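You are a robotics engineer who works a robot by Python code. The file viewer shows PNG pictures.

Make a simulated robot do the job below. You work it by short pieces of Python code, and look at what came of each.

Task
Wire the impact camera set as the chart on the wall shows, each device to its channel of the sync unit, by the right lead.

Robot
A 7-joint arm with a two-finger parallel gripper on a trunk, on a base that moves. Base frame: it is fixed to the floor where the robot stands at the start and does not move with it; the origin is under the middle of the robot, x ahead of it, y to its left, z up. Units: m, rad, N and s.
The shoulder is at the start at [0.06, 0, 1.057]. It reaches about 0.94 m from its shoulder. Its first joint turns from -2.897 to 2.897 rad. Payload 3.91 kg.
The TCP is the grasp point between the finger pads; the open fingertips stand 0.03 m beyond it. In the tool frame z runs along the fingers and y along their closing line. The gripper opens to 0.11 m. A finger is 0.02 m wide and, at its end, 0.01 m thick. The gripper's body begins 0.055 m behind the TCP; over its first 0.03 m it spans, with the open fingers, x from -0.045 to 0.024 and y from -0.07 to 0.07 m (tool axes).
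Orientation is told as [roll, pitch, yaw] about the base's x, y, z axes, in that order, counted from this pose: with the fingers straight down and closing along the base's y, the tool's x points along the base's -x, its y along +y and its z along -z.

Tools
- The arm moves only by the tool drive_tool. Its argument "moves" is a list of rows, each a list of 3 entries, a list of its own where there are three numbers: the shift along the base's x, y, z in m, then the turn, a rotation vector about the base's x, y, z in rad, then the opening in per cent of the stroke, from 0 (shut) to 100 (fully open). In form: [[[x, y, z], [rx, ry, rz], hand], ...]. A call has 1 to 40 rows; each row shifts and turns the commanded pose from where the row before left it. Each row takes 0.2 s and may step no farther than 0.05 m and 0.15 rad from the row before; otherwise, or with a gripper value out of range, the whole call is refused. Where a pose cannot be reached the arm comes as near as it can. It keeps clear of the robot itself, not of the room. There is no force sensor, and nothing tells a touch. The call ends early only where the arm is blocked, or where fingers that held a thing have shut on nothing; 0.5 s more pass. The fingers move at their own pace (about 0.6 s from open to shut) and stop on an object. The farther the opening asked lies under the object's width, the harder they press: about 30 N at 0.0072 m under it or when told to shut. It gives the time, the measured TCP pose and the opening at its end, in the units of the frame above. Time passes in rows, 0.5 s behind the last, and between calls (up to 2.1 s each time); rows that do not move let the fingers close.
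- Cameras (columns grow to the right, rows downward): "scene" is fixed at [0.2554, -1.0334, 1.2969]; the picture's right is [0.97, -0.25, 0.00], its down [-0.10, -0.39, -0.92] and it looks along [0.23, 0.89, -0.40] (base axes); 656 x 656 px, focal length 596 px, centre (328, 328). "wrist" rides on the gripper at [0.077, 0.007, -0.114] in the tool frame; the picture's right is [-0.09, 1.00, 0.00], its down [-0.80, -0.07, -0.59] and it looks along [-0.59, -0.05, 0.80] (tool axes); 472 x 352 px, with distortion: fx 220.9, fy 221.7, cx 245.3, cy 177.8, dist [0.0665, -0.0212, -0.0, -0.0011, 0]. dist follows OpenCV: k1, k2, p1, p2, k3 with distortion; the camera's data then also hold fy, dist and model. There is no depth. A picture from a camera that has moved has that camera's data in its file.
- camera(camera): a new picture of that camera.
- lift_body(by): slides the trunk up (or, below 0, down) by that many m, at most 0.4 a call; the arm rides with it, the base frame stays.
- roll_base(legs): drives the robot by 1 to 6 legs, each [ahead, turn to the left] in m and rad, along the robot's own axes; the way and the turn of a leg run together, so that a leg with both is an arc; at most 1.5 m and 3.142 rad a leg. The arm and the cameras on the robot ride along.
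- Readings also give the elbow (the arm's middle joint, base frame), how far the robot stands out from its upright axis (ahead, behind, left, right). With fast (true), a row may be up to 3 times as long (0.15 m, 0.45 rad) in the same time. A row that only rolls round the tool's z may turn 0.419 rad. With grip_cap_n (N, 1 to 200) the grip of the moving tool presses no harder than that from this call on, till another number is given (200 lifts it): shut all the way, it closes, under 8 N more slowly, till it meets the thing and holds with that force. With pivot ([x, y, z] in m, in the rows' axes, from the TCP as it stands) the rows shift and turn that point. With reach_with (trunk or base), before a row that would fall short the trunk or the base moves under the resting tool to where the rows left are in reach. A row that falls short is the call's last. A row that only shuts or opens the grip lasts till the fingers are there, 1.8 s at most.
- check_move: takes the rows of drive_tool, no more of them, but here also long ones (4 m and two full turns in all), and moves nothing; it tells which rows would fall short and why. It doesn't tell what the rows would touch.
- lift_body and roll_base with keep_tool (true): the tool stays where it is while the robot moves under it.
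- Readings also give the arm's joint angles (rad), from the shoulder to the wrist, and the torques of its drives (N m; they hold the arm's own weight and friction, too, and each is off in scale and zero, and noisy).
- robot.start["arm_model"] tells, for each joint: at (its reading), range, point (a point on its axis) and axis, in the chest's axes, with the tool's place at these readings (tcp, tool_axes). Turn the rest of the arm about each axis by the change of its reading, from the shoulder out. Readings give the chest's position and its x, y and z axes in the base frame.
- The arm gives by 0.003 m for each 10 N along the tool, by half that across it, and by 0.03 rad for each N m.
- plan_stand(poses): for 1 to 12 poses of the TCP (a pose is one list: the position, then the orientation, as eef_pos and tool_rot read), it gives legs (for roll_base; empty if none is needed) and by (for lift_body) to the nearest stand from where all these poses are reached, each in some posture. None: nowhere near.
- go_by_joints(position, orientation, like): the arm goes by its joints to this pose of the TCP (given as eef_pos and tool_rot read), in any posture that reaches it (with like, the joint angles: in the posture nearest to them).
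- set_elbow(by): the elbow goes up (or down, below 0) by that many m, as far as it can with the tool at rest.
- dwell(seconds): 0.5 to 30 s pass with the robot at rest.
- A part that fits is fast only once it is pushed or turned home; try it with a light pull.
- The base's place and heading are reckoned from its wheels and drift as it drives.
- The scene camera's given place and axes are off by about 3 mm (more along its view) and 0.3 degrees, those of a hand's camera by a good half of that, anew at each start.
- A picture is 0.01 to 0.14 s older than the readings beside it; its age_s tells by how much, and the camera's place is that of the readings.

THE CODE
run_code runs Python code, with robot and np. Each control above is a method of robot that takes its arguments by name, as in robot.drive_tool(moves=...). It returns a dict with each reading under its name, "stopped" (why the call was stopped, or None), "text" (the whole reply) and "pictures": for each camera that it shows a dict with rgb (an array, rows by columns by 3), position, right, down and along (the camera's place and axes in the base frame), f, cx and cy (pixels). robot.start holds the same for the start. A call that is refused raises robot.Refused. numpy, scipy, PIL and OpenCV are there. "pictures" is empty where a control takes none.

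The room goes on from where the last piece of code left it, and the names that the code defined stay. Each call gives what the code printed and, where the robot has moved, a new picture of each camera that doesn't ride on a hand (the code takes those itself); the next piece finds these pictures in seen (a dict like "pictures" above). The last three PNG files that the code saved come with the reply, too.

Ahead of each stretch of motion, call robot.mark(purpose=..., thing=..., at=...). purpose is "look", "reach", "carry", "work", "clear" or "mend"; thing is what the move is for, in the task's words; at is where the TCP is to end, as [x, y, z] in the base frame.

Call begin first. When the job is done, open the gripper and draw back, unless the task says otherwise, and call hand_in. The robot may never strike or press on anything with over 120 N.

Request:
begin()

```text
The code runs in /workdir/runs/start0.
t: 0.0
eef_pos: [0.2275, -0.2585, 1.1036]
tool_rot: [0.0, -0.001, 0.0]
finger_gap: 0.11
joint angles: [0.185, -0.202, -0.712, 2.204, -0.148, 1.094, -0.82]
joint torques: [0.21, -3.94, 1.8, -10.11, -0.01, -0.01, -0.05]
elbow: [0.0067, -0.0159, 1.4364]
trunk travel left (down, up): [-0.502, 0.108]
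robot x, y, heading: [-0.0027, -0.0005, -0.001]
stands out: [0.284, 0.25, 0.258, 0.329]
chest position: [-0.0, 0.0003, 1.0583]
chest axes: [[1.0, 0.0, 0.0], [0.0, 1.0, 0.0], [0.0, 0.0, 1.0]]
at 0 s; pictures: scene
```

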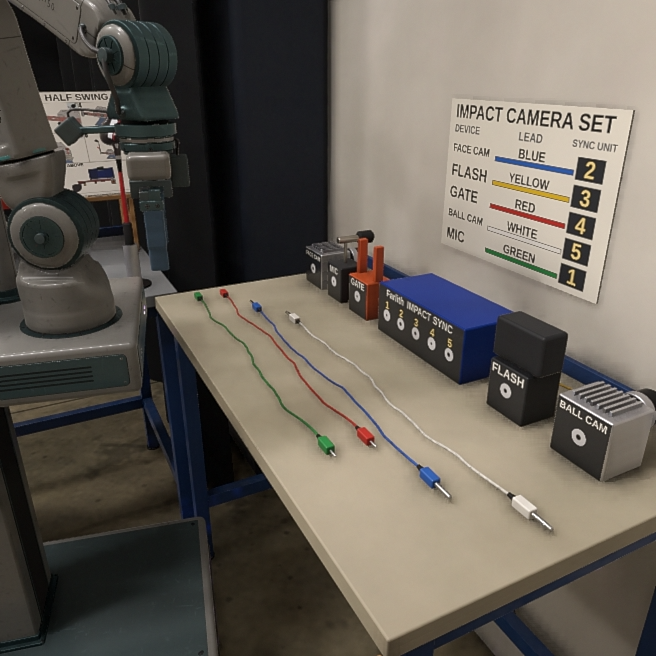

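```python
from PIL import Image
import cv2
print(robot.start.keys())
print(robot.start['arm_model'])
p=robot.start['pictures']['scene']
print({k:v for k,v in p.items() if k!='rgb'})
im=Image.fromarray(p['rgb'])
im.crop((290,200,656,500)).resize((1464,1200),Image.LANCZOS).save('a.png')
im.crop((150,260,580,560)).resize((1505,1050),Image.LANCZOS).save('b.png')
r=robot.camera(camera='wrist')
w=r['pictures']['wrist']
print({k:v for k,v in w.items() if k!='rgb'})
Image.fromarray(w['rgb']).resize((1416,1056),Image.LANCZOS).save('c.png')
```

```text
dict_keys(['stopped', 'text', 't', 'eef_pos', 'tool_rot', 'finger_gap', 'joint angles', 'joint torques', 'elbow', 'trunk travel left (down, up)', 'robot x, y, heading', 'stands out', 'chest position', 'chest axes', 'pictures', 'arm_model'])
{'at': [0.185, -0.20176, -0.71279, 2.2047, -0.148, 1.09467, -0.81943], 'range': [[-2.86234, 2.86234], [-1.46608, 2.05949], [-2.56563, 2.56563], [0.03491, 2.56563], [-2.86234, 2.86234], [-2.00713, 2.00713], [-3.00197, 3.00197]], 'point': [[0.06, 0.0, -0.1599], [0.06, 0.0, 0.0001], [0.0376, 0.0042, 0.1117], [0.0082, -0.0155, 0.3781], [0.0837, -0.1045, 0.36], [0.2281, -0.2591, 0.2509], [0.2281, -0.2591, 0.1809]], 'axis': [[0.0, 0.0, -1.0], [0.184, 0.9829, 0.0], [-0.197, 0.0369, 0.9797], [0.7689, 0.6258, 0.1311], [0.6067, -0.6496, -0.4582], [0.7308, 0.6826, 0.0], [0.0001, -0.0001, -1.0]], 'slides': [False, False, False, False, False, False, False], 'tcp': [0.2281, -0.2591, 0.0459], 'tool_axes': [[-1.0, 0.0, -0.0001], [0.0, 1.0, -0.0001], [0.0001, -0.0001, -1.0]]}
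{'position': array([ 0.2554, -1.0334,  1.2969]), 'right': array([ 0.9694, -0.2455,  0.    ]), 'down': array([-0.0978, -0.3862, -0.9172]), 'along': array([ 0.2252,  0.8892, -0.3984]), 'f': 595.6, 'cx': 328.0, 'cy': 328.0, 'age_s': 0.027}
{'position': array([ 0.1517, -0.2515,  1.2185]), 'right': array([8.680e-02, 9.962e-01, 6.000e-04]), 'down': array([ 0.8019, -0.0702,  0.5934]), 'along': array([ 0.5911, -0.051 , -0.805 ]), 'f': 220.9, 'cx': 245.3, 'cy': 177.8, 'fy': 221.7, 'dist': array([ 0.0665, -0.0212, -0.    , -0.0011,  0.    ]), 'model': 'radial', 'age_s': 0.055}
at 0 s; pictures: a.png, b.png, c.png
```

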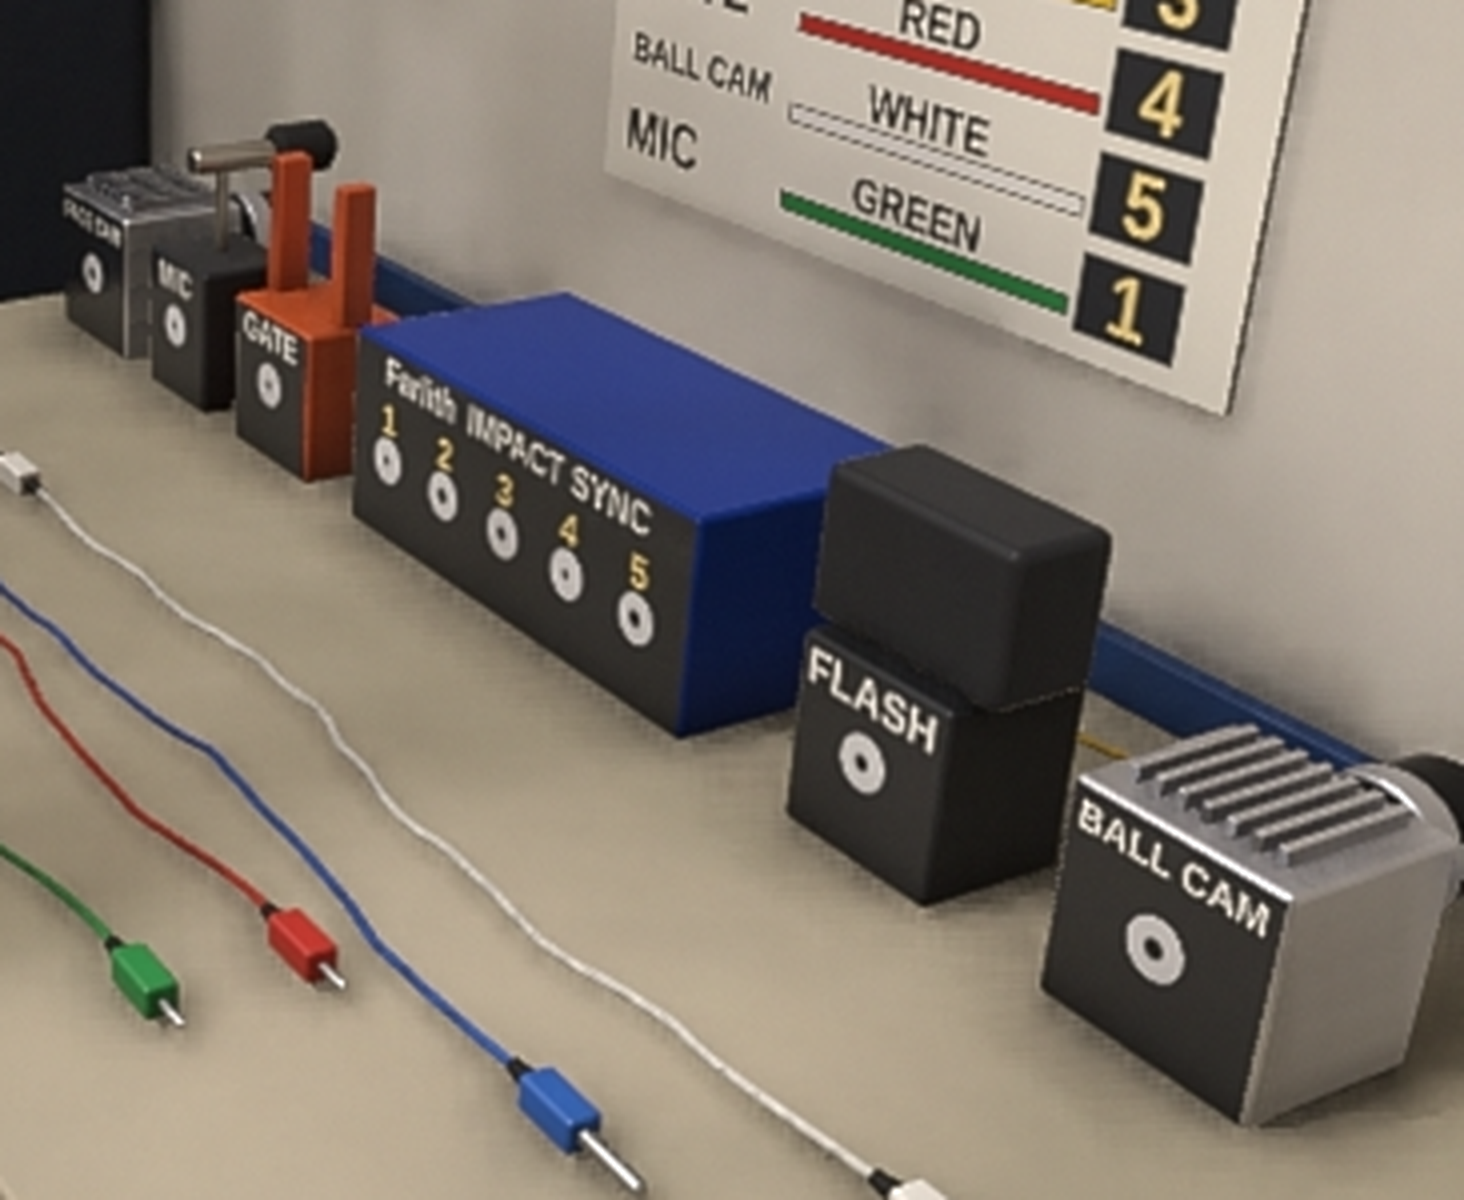

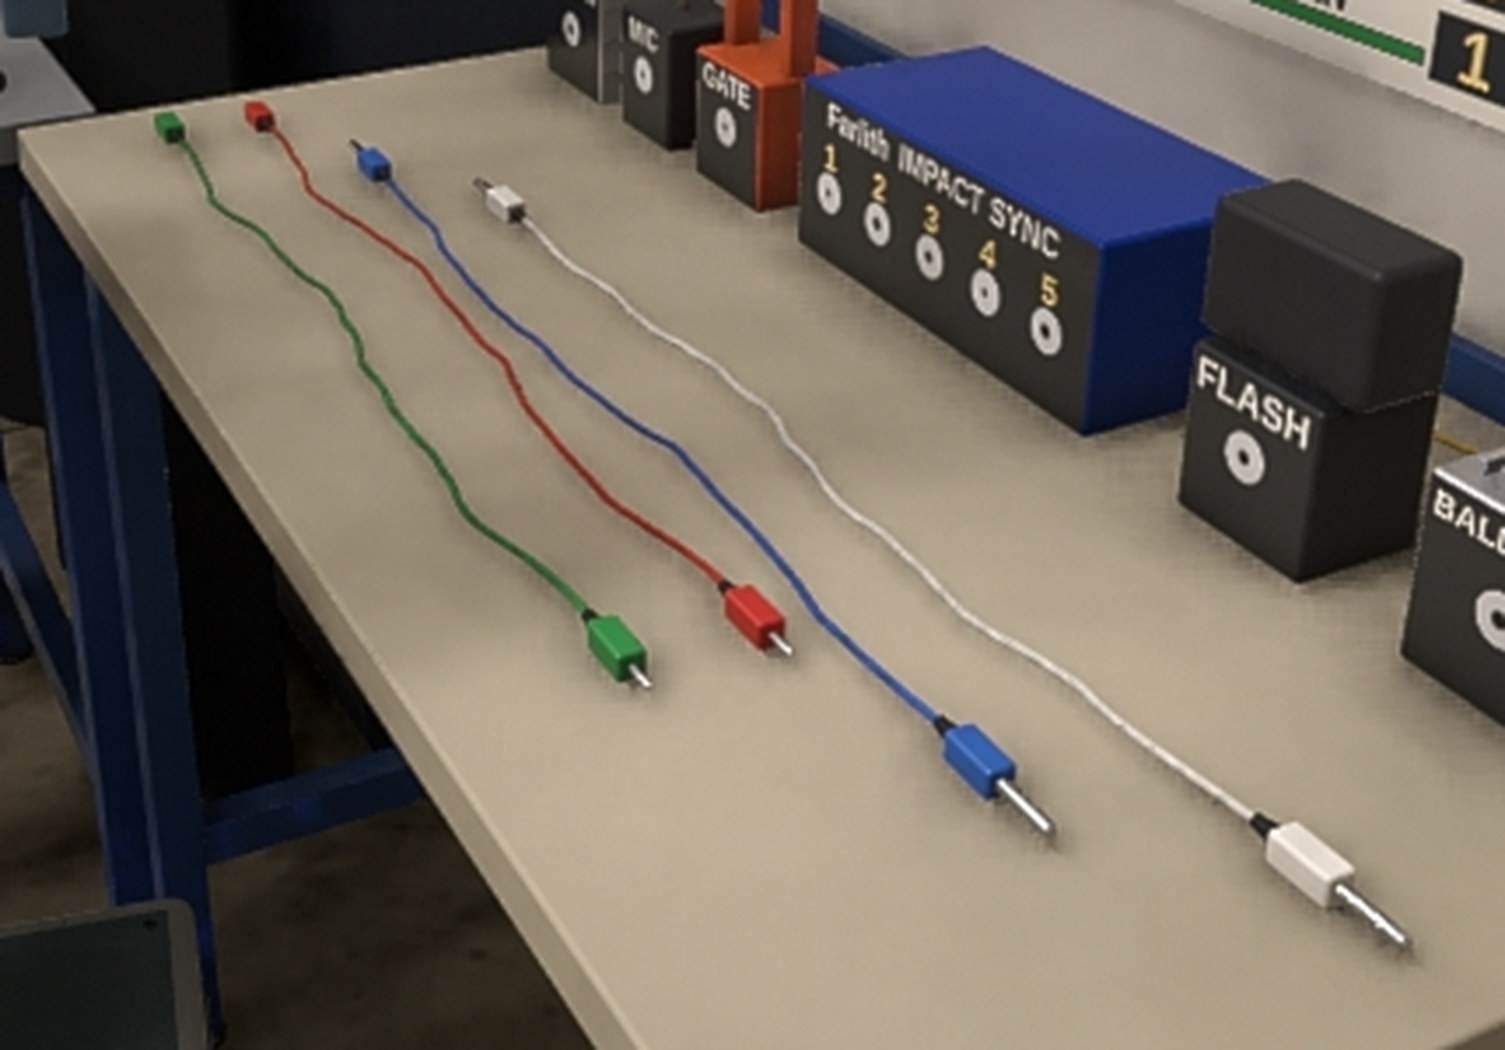

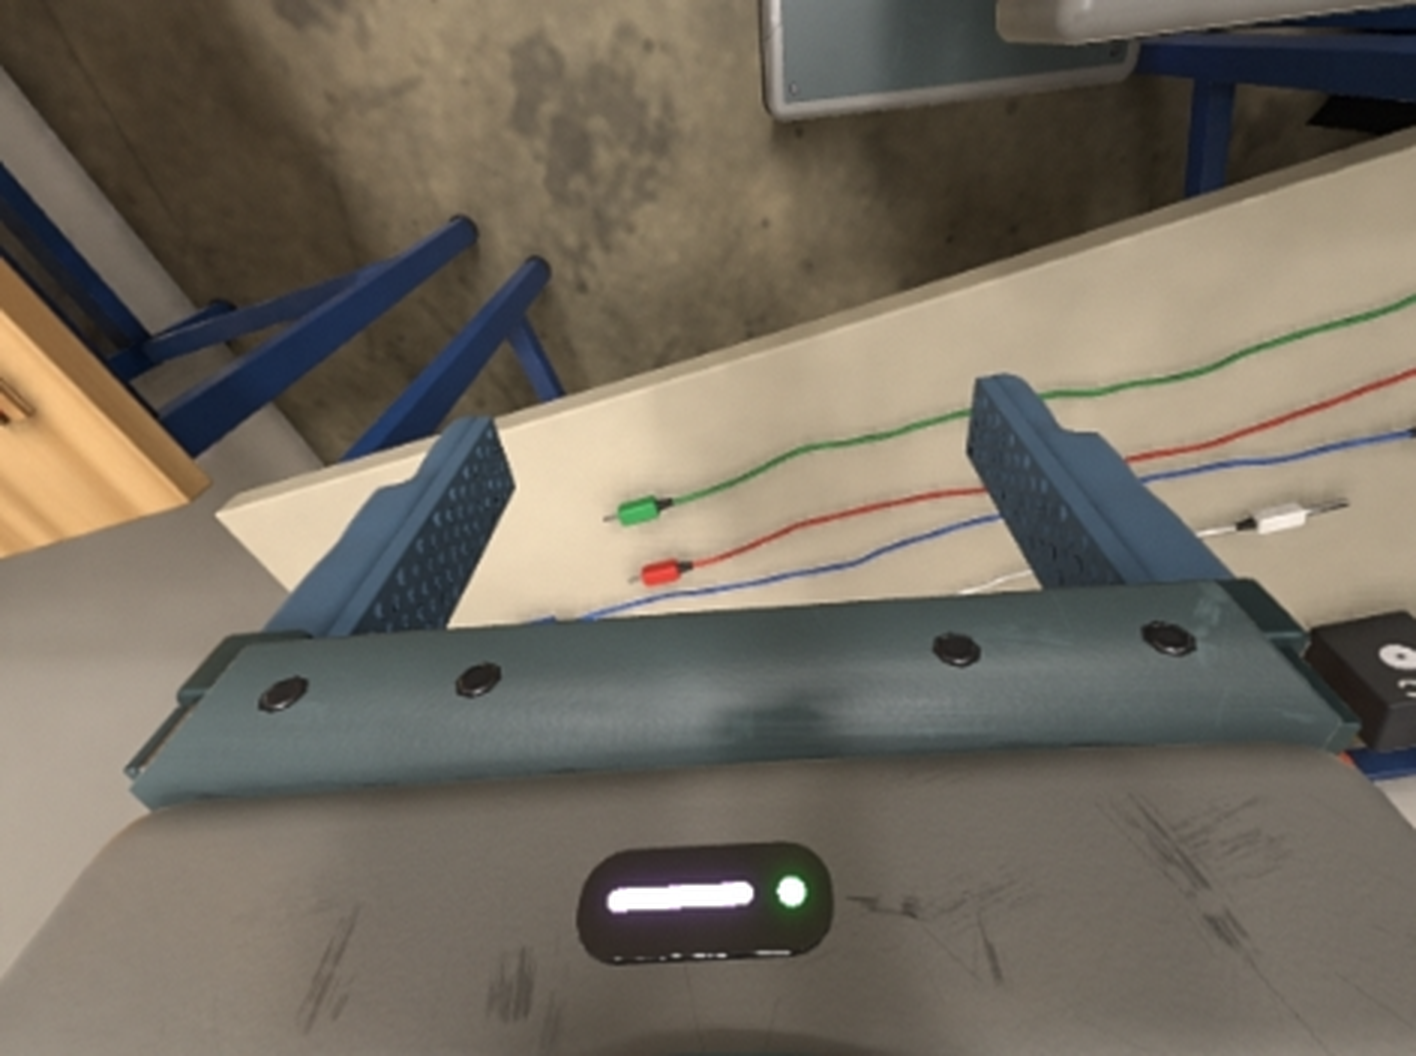

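```python
import pickle
from scipy.spatial.transform import Rotation as Rot
def avgpic(cam,n=8):
    ps=[robot.camera(camera=cam)['pictures'][cam] for i in range(n)]
    q=dict(ps[-1]); q['rgb']=np.mean([x['rgb'].astype(float) for x in ps],0)
    q['std']=np.std([x['rgb'].astype(float) for x in ps],0).mean()
    return q
def ray(c,u,v):
    fy=c.get('fy',c['f'])
    if c.get('dist') is not None:
        K=np.array([[c['f'],0,c['cx']],[0,fy,c['cy']],[0,0,1]])
        x,y=cv2.undistortPoints(np.array([[[u,v]]],float),K,np.array(c['dist'],float))[0,0]
    else: x,y=(u-c['cx'])/c['f'],(v-c['cy'])/fy
    d=c['right']*x+c['down']*y+c['along']
    return np.array(c['position']),d/np.linalg.norm(d)
def proj(c,P):
    P=np.atleast_2d(P)-c['position']
    X=np.stack([P@c['right'],P@c['down'],P@c['along']],1)
    fy=c.get('fy',c['f'])
    K=np.array([[c['f'],0,c['cx']],[0,fy,c['cy']],[0,0,1]])
    d=np.array(c['dist'],float) if c.get('dist') is not None else np.zeros(5)
    return cv2.projectPoints(X,np.zeros(3),np.zeros(3),K,d)[0][:,0]
def onz(c,u,v,z):
    o,d=ray(c,u,v); return o+d*(z-o[2])/d[2]
def tri(obs):
    A=np.zeros((3,3));b=np.zeros(3);rs=[ray(*o) for o in obs]
    for o,d in rs:
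        M=np.eye(3)-np.outer(d,d);A+=M;b+=M@o
    P=np.linalg.solve(A,b)
    return P,[round(float(np.linalg.norm(np.cross(P-o,d))),4) for o,d in rs]
def crop(c,box,s,name,grid=10,pts=None):
    # pixel coords: continuous, pixel i covers [i,i+1)
    from PIL import ImageDraw
    im=Image.fromarray(np.clip(c['rgb'],0,255).astype(np.uint8)).crop(box)
    im=im.resize((im.width*s,im.height*s),Image.BICUBIC)
    d=ImageDraw.Draw(im)
    if grid:
        for x in range((box[0]//grid+1)*grid,box[2],grid):
            X=(x-box[0])*s; d.line([X,0,X,8],fill=(255,255,0)); d.text((X+2,8),str(x),fill=(255,255,0))
            for y in range((box[1]//grid+1)*grid,box[3],grid):
                Y=(y-box[1])*s; d.line([X-2,Y,X+2,Y],fill=(0,255,255)); d.line([X,Y-2,X,Y+2],fill=(0,255,255))
        for y in range((box[1]//grid+1)*grid,box[3],grid):
            Y=(y-box[1])*s; d.line([0,Y,8,Y],fill=(255,255,0)); d.text((10,Y-5),str(y),fill=(255,255,0))
    if pts is not None:
        for u,v in pts:
            X=(u-box[0])*s;Y=(v-box[1])*s; d.ellipse([X-3,Y-3,X+3,Y+3],outline=(255,0,255))
    if name: im.save(name)
    return im
S0=avgpic('scene',4); W0=avgpic('wrist',4)
print(S0['std'],W0['std'],robot.camera(camera='wrist').keys(),robot.camera(camera='wrist')['text'])
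crop(S0,(430,85,650,315),5,'a.png',grid=0)
crop(S0,(300,410,470,520),8,'b.png')
crop(W0,(170,140,472,230),5,'c.png')
```

```text
0.6083864896480156 2.827048569868128 dict_keys(['stopped', 'text', 'taken', 'pictures']) taken
at 0 s; pictures: a.png, b.png, c.png
```

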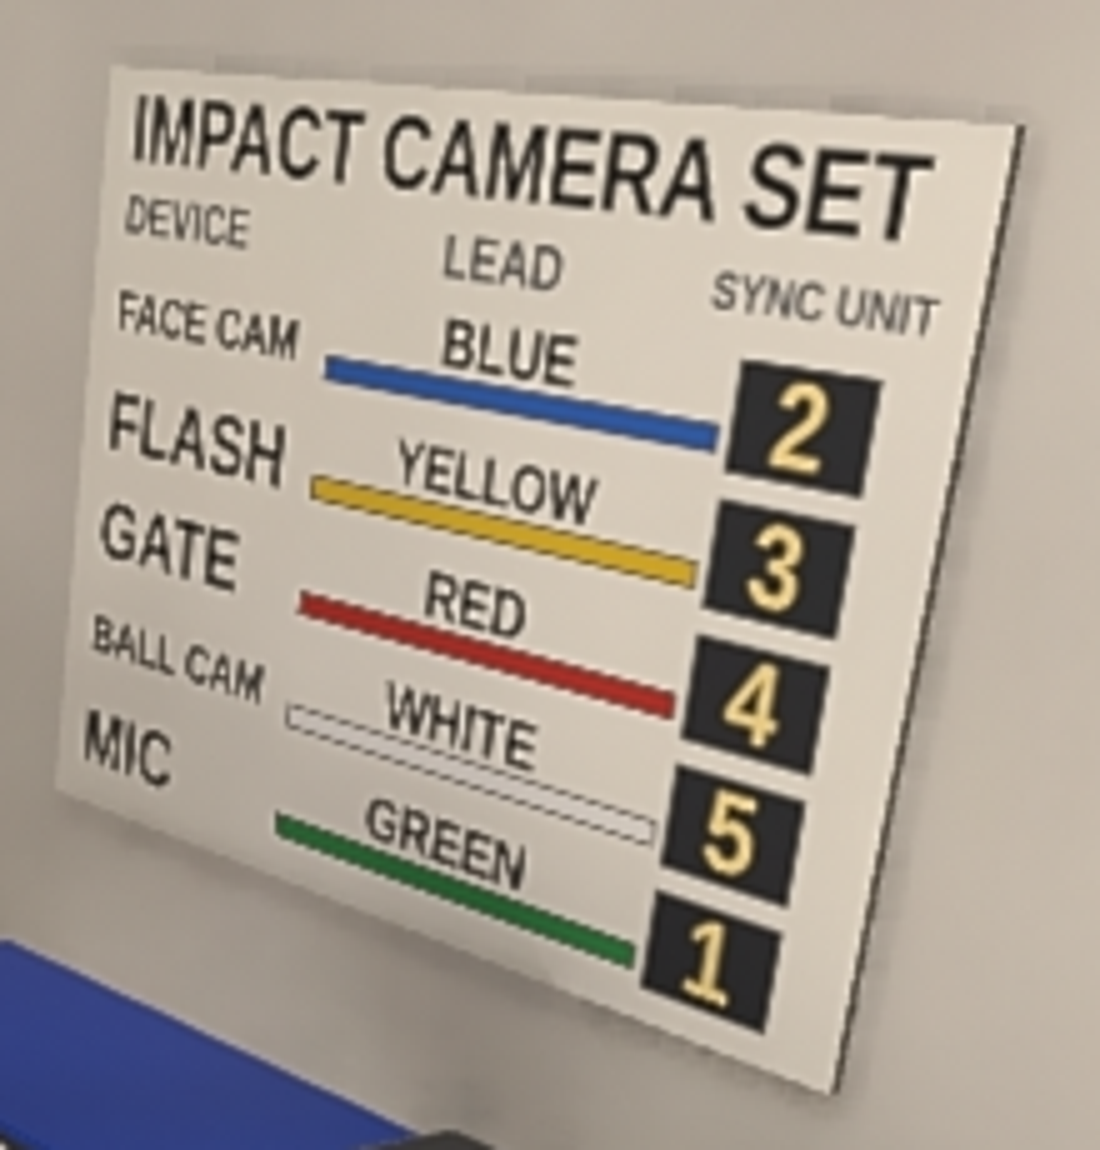

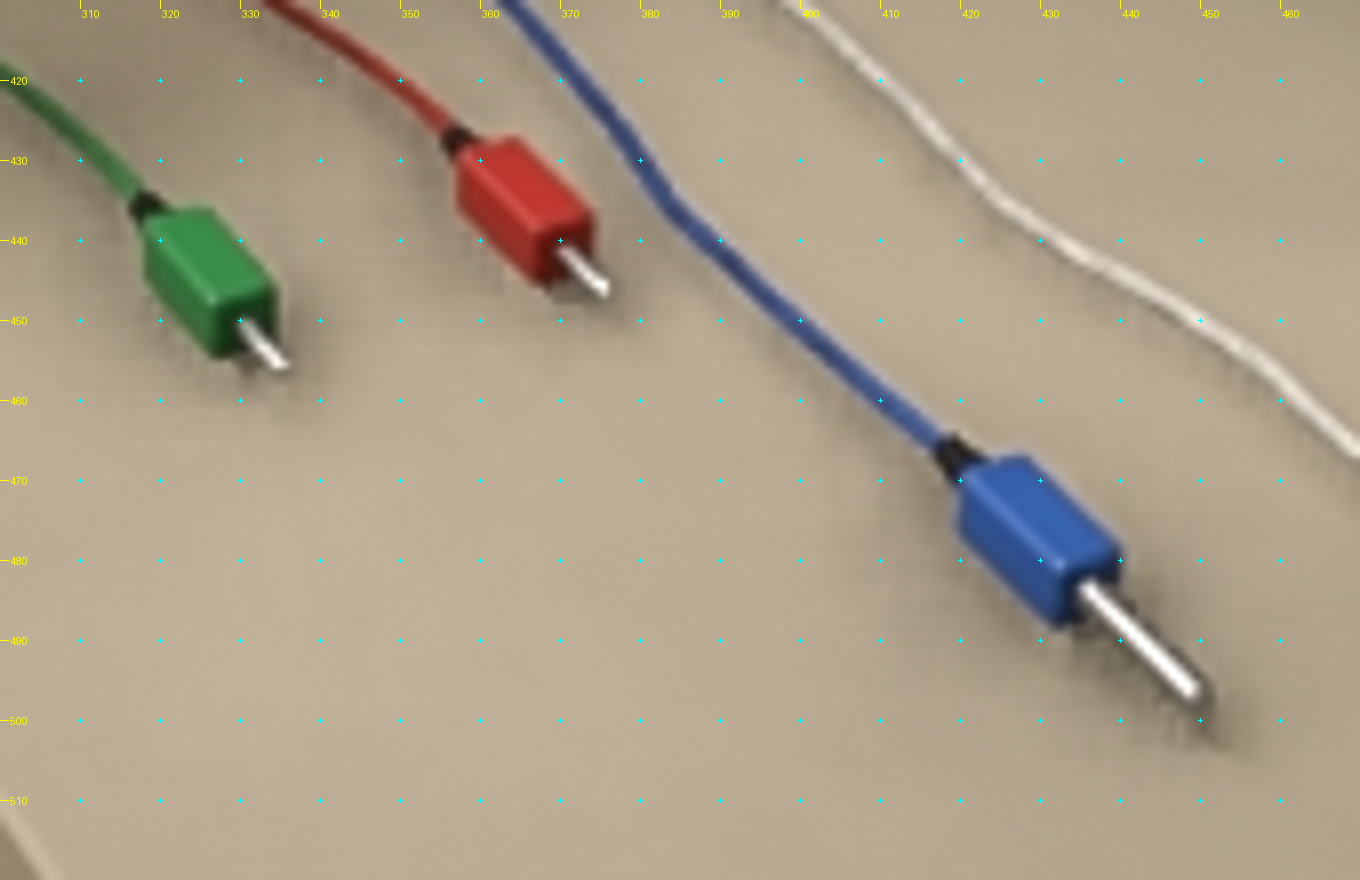

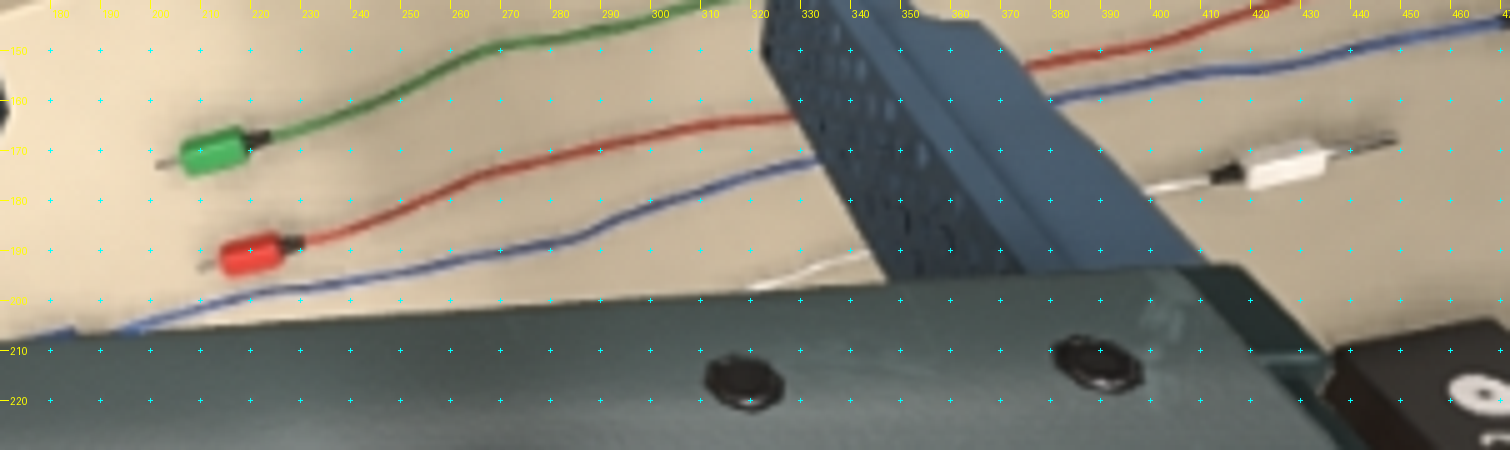

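```python
print('green near',tri([(S0,326,445),(W0,212.7,170)]))
print('red near',tri([(S0,365.5,436.3),(W0,220,190.7)]))
print('white far',tri([(S0,294,318),(W0,427,173)]))
print('corner',tri([(S0,388,641),(W0,72,171.5)]))
crop(S0,(295,225,465,390),8,'a.png')
crop(S0,(440,300,656,545),5,'b.png')
crop(S0,(150,275,320,335),8,'c.png')
```

```text
green near (array([ 0.42529715, -0.34818542,  0.80937952]), [0.0009, 0.0009])
red near (array([ 0.48604611, -0.34119548,  0.8094129 ]), [0.0008, 0.0008])
white far (array([0.47279054, 0.12021249, 0.81109526]), [0.0001, 0.0001])
corner (array([ 0.4079461 , -0.66081679,  0.80077595]), [0.0004, 0.0004])
at 0 s; pictures: a.png, b.png, c.png
```

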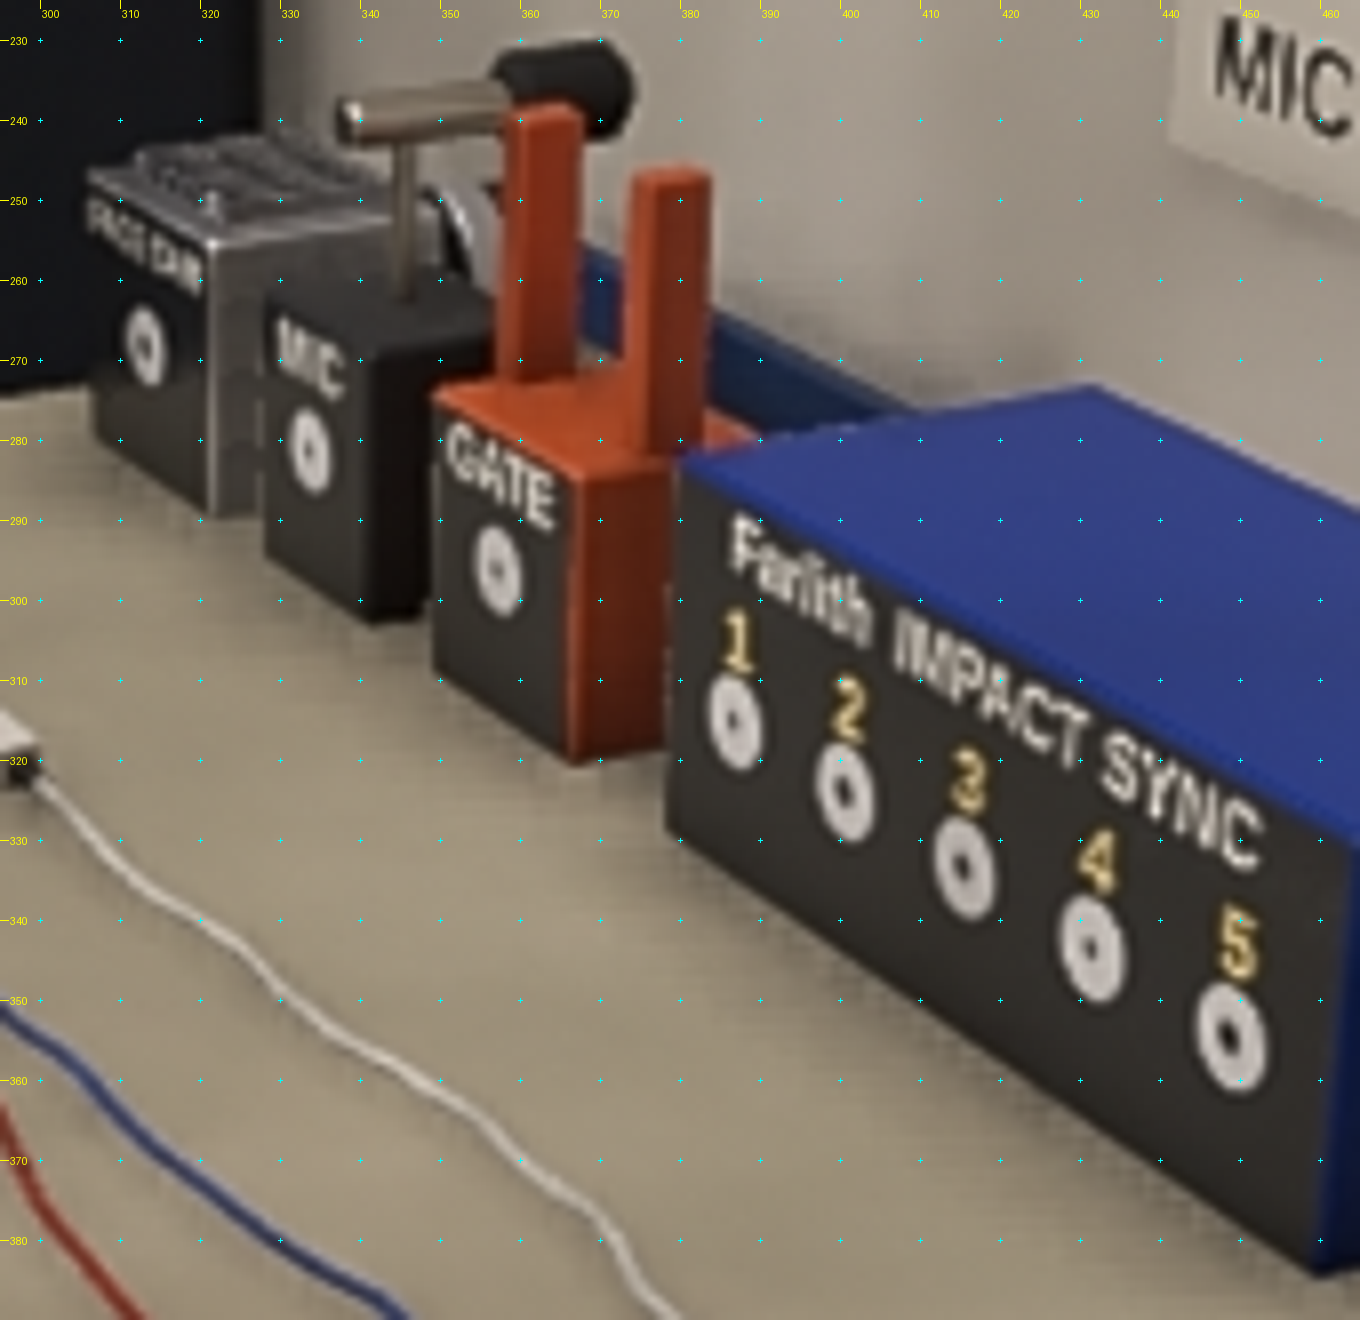

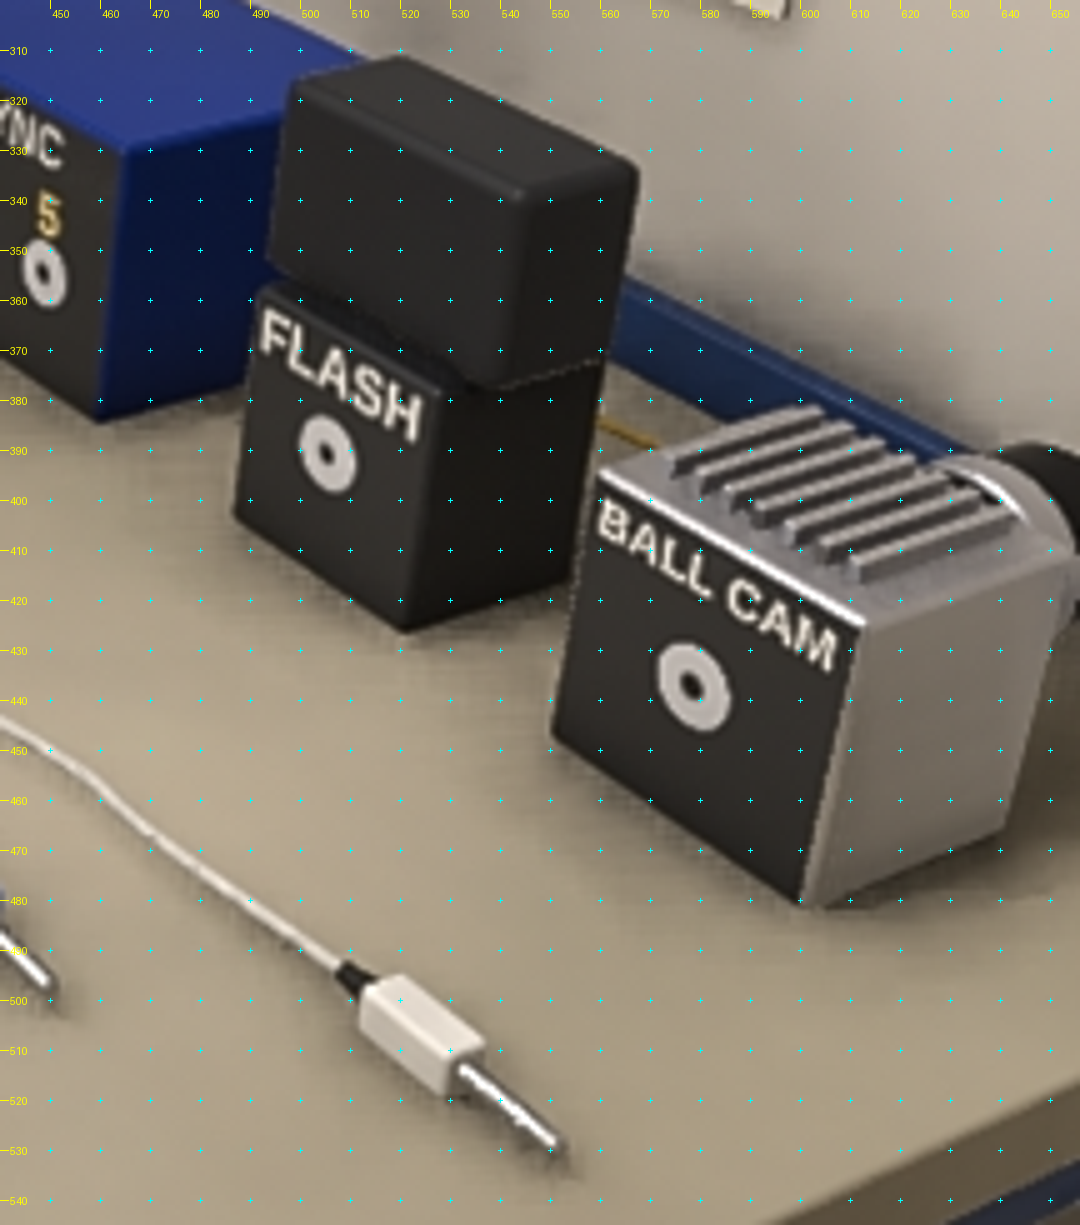

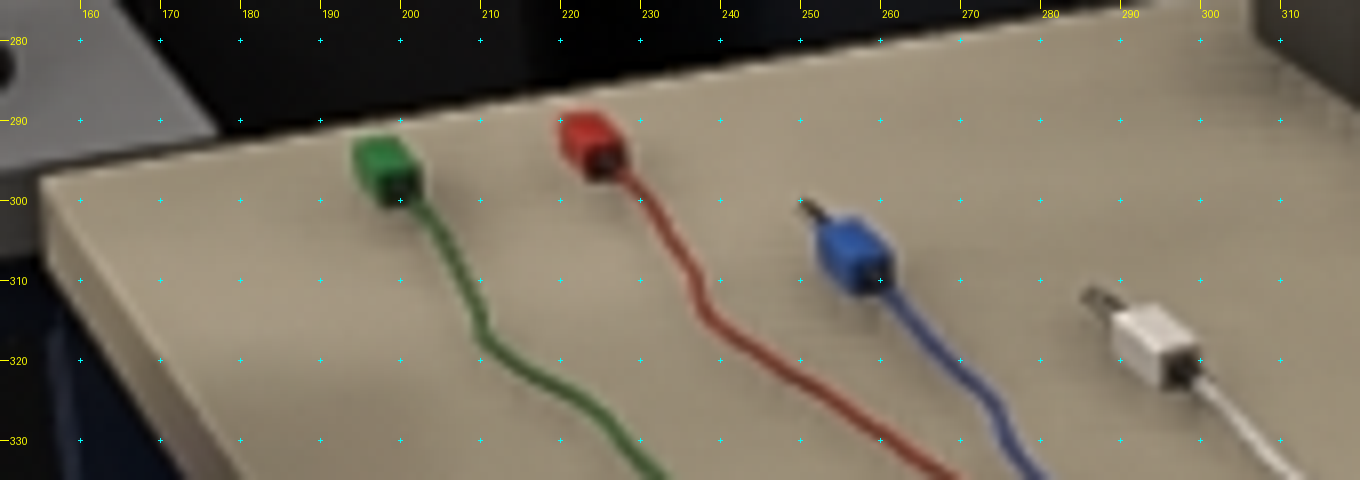

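```python
np.set_printoptions(precision=4,suppress=True,linewidth=150)
ZT=0.802
c1=onz(S0,388,641,ZT); c2=onz(S0,155,297,ZT)
print(c1,c2,np.degrees(np.arctan2(-(c2-c1)[0],(c2-c1)[1])),np.linalg.norm(c2-c1))
bots={'face':[(306.5,279.8),(321.5,289.8)],'mic':[(328,294.5),(341.5,303.5)],'gate':[(349,309),(366.5,321)],'sync':[(378,328.8),(459.7,384.8)],'flash':[(486.5,404),(521,427)],'ball':[(550,447.5),(601,482)]}
B={}
for k,v in bots.items():
    a,b=[onz(S0,*q,ZT) for q in v]; B[k]=(a,b)
    print(k,a,b,np.linalg.norm(a-b),np.degrees(np.arctan2(-(a-b)[0],(a-b)[1])))
pl={'g':[(198.3,296.5),(326,445)],'r':[(224,293),(365.5,436.3)],'b':[(256.8,307),(429.5,477.5)],'w':[(294,318),(524.5,507)]}
for k,v in pl.items(): print(k,[onz(S0,*q,ZT+.008) for q in v])
print('yellow',onz(S0,560,384,ZT+.002),onz(S0,571,389.5,ZT+.002))
print('rail',onz(S0,562,371.5,ZT),onz(S0,586,384.5,ZT),onz(S0,368,267,ZT))
# top view
xs=np.arange(1.05,0.1,-0.001); ys=np.arange(0.6,-0.75,-0.001)
G=np.stack(np.meshgrid(xs,ys,indexing='ij'),-1).reshape(-1,2); G=np.c_[G,np.full(len(G),ZT+.004)]
uv=proj(S0,G).reshape(len(xs),len(ys),2).astype(np.float32)-.5
Image.fromarray(cv2.remap(S0['rgb'].astype(np.uint8),uv[...,0],uv[...,1],cv2.INTER_CUBIC)).save('a.png')
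crop(S0,(0,0,260,330),4,'b.png',grid=0)
```

```text
[ 0.408  -0.6615  0.802 ] [0.183  0.3506 0.802 ] 12.53208460278992 1.0368165872326138
face [0.5579 0.3853 0.802 ] [0.5773 0.3025 0.802 ] 0.0850594722714634 13.233414702713238
mic [0.5846 0.2665 0.802 ] [0.6001 0.2009 0.802 ] 0.06739429659101566 13.271619723154117
gate [0.6073 0.1636 0.802 ] [0.6244 0.0874 0.802 ] 0.07810138454859612 12.626417599725931
sync [0.6349 0.0416 0.802 ] [ 0.6936 -0.2205  0.802 ] 0.2685912790570092 12.628487666090617
flash [ 0.7073 -0.2897  0.802 ] [ 0.7253 -0.3637  0.802 ] 0.076151999578791 13.669448844485396
ball [ 0.7371 -0.4214  0.802 ] [ 0.7571 -0.5064  0.802 ] 0.0872598057235562 13.221467456322499
g [array([0.2822, 0.3068, 0.81  ]), array([ 0.426 , -0.3482,  0.81  ])]
r [array([0.3426, 0.316 , 0.81  ]), array([ 0.4867, -0.3412,  0.81  ])]
b [array([0.4054, 0.2065, 0.81  ]), array([ 0.5388, -0.4522,  0.81  ])]
w [array([0.4734, 0.1231, 0.81  ]), array([ 0.6279, -0.5334,  0.81  ])]
yellow [ 0.8591 -0.2632  0.804 ] [ 0.8658 -0.2846  0.804 ]
rail [ 0.8923 -0.2204  0.802 ] [ 0.9037 -0.2726  0.802 ] [0.7436 0.4495 0.802 ]
at 0 s; pictures: a.png, b.png
```

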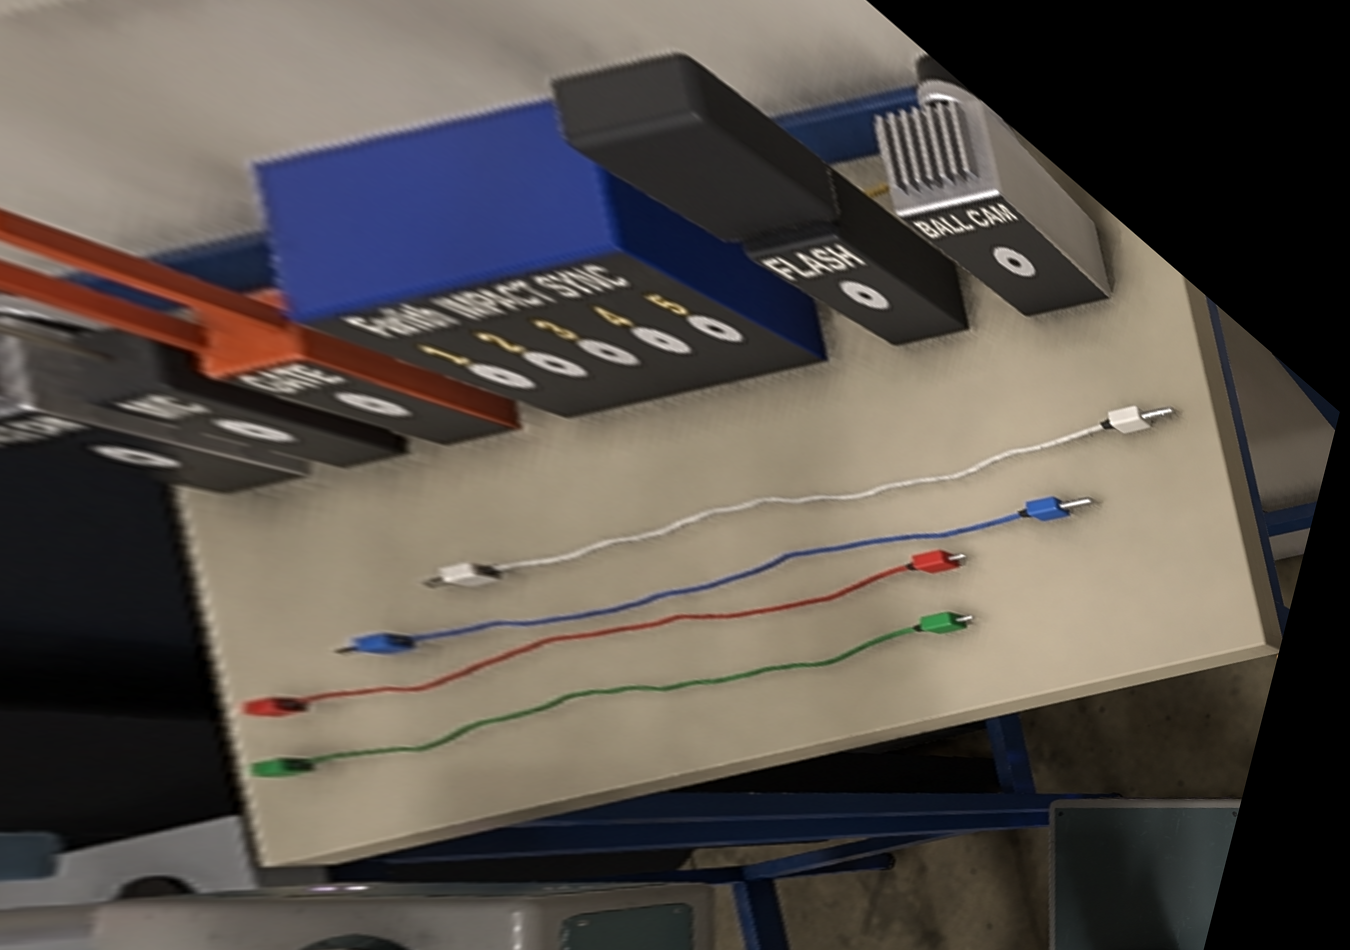

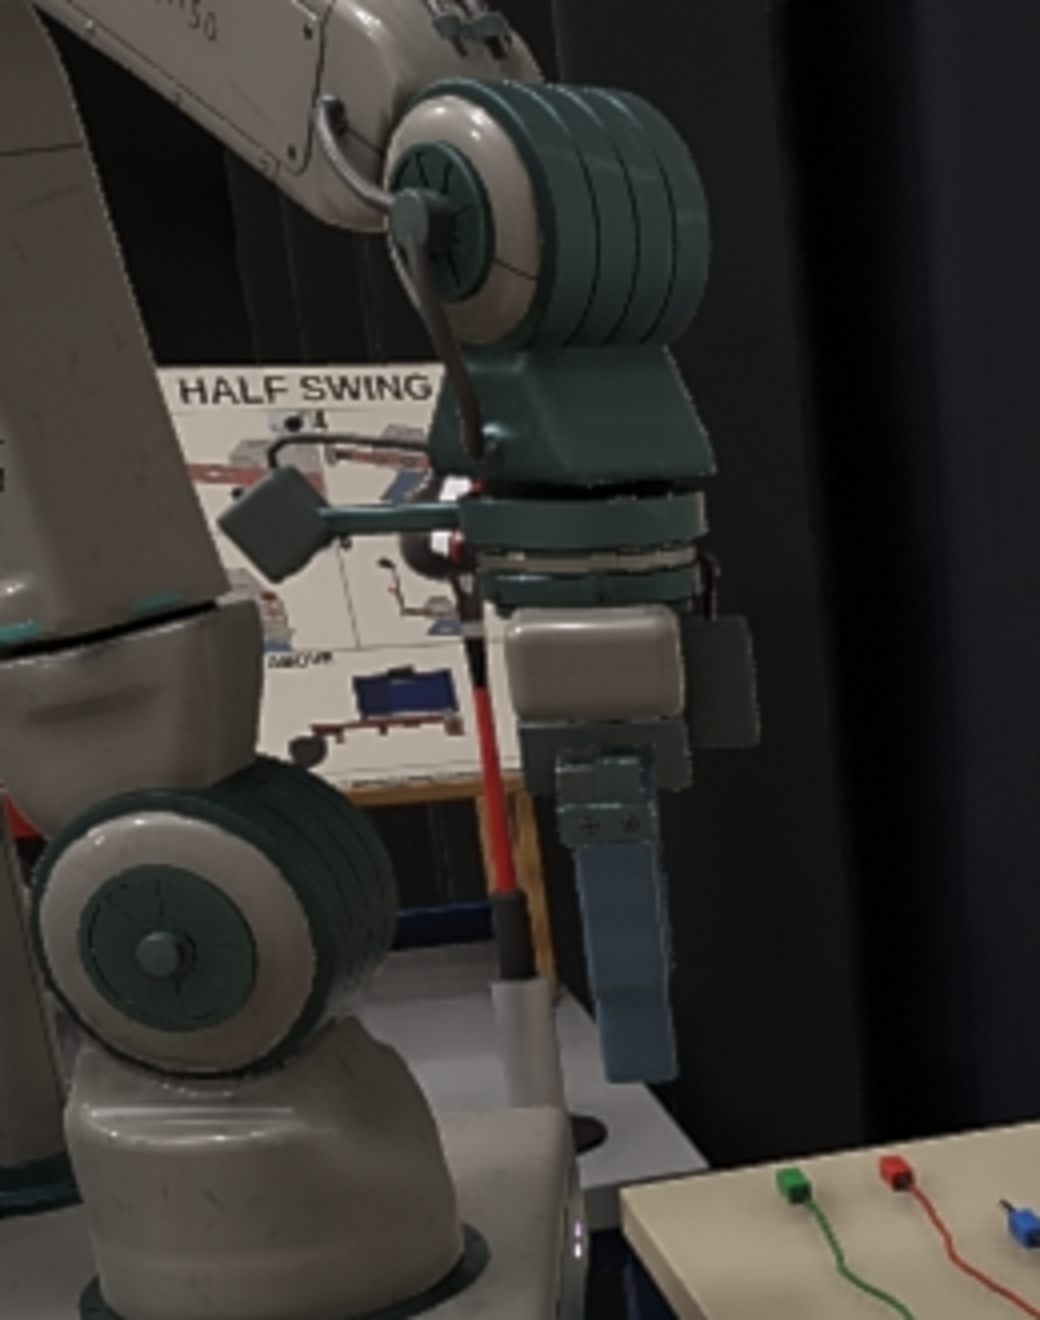

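```python
A0=np.radians(12.6)
U=np.array([np.cos(A0),np.sin(A0),0]);V=np.array([-np.sin(A0),np.cos(A0),0]);Z=np.array([0,0,1.])
RT=np.stack([U,V,Z],1)
def T(P): return np.array(P)@RT
def Wd(p): return np.array(p)@RT.T
def onu(c,x,y,u):
    o,d=ray(c,x,y); return o+d*(u-o@U)/(d@U)
def onv(c,x,y,v):
    o,d=ray(c,x,y); return o+d*(v-o@V)/(d@V)
for k,(a,b) in B.items(): print(k,T(a),T(b))
UF=0.6283
jp={'face':(313.2,268.3),'mic':(333.9,281.4),'gate':(357.2,296.3),'1':(386.9,315.1),'2':(400.6,323.9),'3':(415.6,333.4),'4':(431.6,343.5),'5':(448.8,354.5),'flash':(505.4,390.8),'ball':(578.6,437.2)}
J0={k:T(onu(S0,*v,UF)) for k,v in jp.items()}
for k in J0: print(k,J0[k])
for k,v in pl.items(): print(k,[T(onz(S0,*q,ZT+.008)) for q in v])
print('sync top',T(onu(S0,464.5,330.5,UF)),T(onu(S0,380,282,UF)),'back',T(onv(S0,431.5,273,-0.098)))
print('gate top',T(onu(S0,367,284,UF)),'prong',T(onv(S0,375,247,-0.045)),T(onv(S0,384,246.5,-0.045)))
print('mic top',T(onu(S0,341,269,UF)),'rod',T(onv(S0,338,240,0.1)),T(onv(S0,374,236,0.1)),T(onv(S0,368,230,0.1)))
print('face top',T(onu(S0,321.5,255.5,UF)),T(onv(S0,349,252,0.169)))
print('flash top',T(onu(S0,528,378,UF)),'back',T(onz(S0,554,417,ZT)),'head',T(onv(S0,545,339,-0.522)),T(onv(S0,568,333,-0.522)),T(onv(S0,539,378,-0.522)))
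print('ball top',T(onu(S0,613,425,UF)),'back',T(onz(S0,640,466,ZT)),T(onv(S0,654,412,-0.659)),'lens',T(onv(S0,655,390,-0.616)))
print('yellow',T(onz(S0,560,384,ZT+.002)),T(onz(S0,571,389.5,ZT+.002)))
print('rail',T(onz(S0,562,371.5,ZT)),T(onz(S0,368,267,ZT)),T(onu(S0,565,358,.823)),T(onu(S0,566,355,.835)))
print('corners',T(c1),T(c2))
print('w0 jack',T(onu(W0,467,218.5,UF)),T(tri([(S0,*jp['mic']),(W0,467,218.5)])[0]),T(tri([(S0,*jp['gate']),(W0,467,218.5)])[0]))
```

```text
face [0.6285 0.2544 0.802 ] [0.6294 0.1693 0.802 ]
mic [0.6287 0.1325 0.802 ] [0.6295 0.0652 0.802 ]
gate [0.6284 0.0272 0.802 ] [ 0.6284 -0.0509  0.802 ]
sync [ 0.6287 -0.0979  0.802 ] [ 0.6288 -0.3665  0.802 ]
flash [ 0.6271 -0.437   0.802 ] [ 0.6285 -0.5131  0.802 ]
ball [ 0.6274 -0.5721  0.802 ] [ 0.6284 -0.6593  0.802 ]
face [0.6283 0.2131 0.8446]
mic [0.6283 0.1014 0.8447]
gate [ 0.6283 -0.0088  0.8445]
1 [ 0.6283 -0.1301  0.8446]
2 [ 0.6283 -0.1801  0.8444]
3 [ 0.6283 -0.2309  0.8445]
4 [ 0.6283 -0.2813  0.8446]
5 [ 0.6283 -0.3314  0.8444]
flash [ 0.6283 -0.4724  0.8439]
ball [ 0.6283 -0.6137  0.8441]
g [array([0.3424, 0.2379, 0.81  ]), array([ 0.3398, -0.4328,  0.81  ])]
r [array([0.4033, 0.2337, 0.81  ]), array([ 0.4005, -0.4391,  0.81  ])]
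b [array([0.4407, 0.1131, 0.81  ]), array([ 0.4272, -0.5588,  0.81  ])]
w [array([0.4889, 0.0168, 0.81  ]), array([ 0.4964, -0.6576,  0.81  ])]
sync top [ 0.6283 -0.3655  0.9032] [ 0.6283 -0.0996  0.9052] back [ 0.7555 -0.098   0.9048]
gate top [ 0.6283 -0.0489  0.8852] prong [ 0.6473 -0.045   0.9614] [ 0.6691 -0.045   0.9597]
mic top [0.6283 0.067  0.8847] rod [0.6376 0.1    0.9425] [0.7323 0.1    0.9406] [0.7157 0.1    0.9567]
face top [0.6283 0.1662 0.8899] [0.7045 0.169  0.8878]
flash top [ 0.6283 -0.5126  0.8854] back [ 0.6944 -0.5149  0.802 ] head [ 0.6396 -0.522   0.9492] [ 0.684  -0.522   0.9495] [ 0.64   -0.522   0.8871]
ball top [ 0.6283 -0.6583  0.8889] back [ 0.704  -0.6592  0.802 ] [ 0.705  -0.659   0.8869] lens [ 0.7667 -0.616   0.8824]
yellow [ 0.781  -0.4443  0.804 ] [ 0.7828 -0.4666  0.804 ]
rail [ 0.8227 -0.4097  0.802 ] [0.8237 0.2764 0.802 ] [ 0.823  -0.4108  0.8293] [ 0.835  -0.402   0.8287]
corners [ 0.2539 -0.7346  0.802 ] [0.2551 0.3022 0.802 ]
w0 jack [0.6283 0.0976 0.841 ] [0.6233 0.0936 0.8464] [0.7308 0.1698 0.7682]
at 0 s; pictures: none, as the robot has not moved
```

```python
def gam(c,g=0.6):
    q=dict(c); q['rgb']=255*(np.clip(c['rgb'],0,255)/255.)**g; return q
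crop(gam(S0),(0,270,330,656),3,'a.png',grid=20)
crop(gam(S0),(330,480,656,656),4,'b.png',grid=20)
crop(gam(W0),(0,0,472,200),3,'c.png',grid=20)
```

```text
at 0 s; pictures: a.png, b.png, c.png
```

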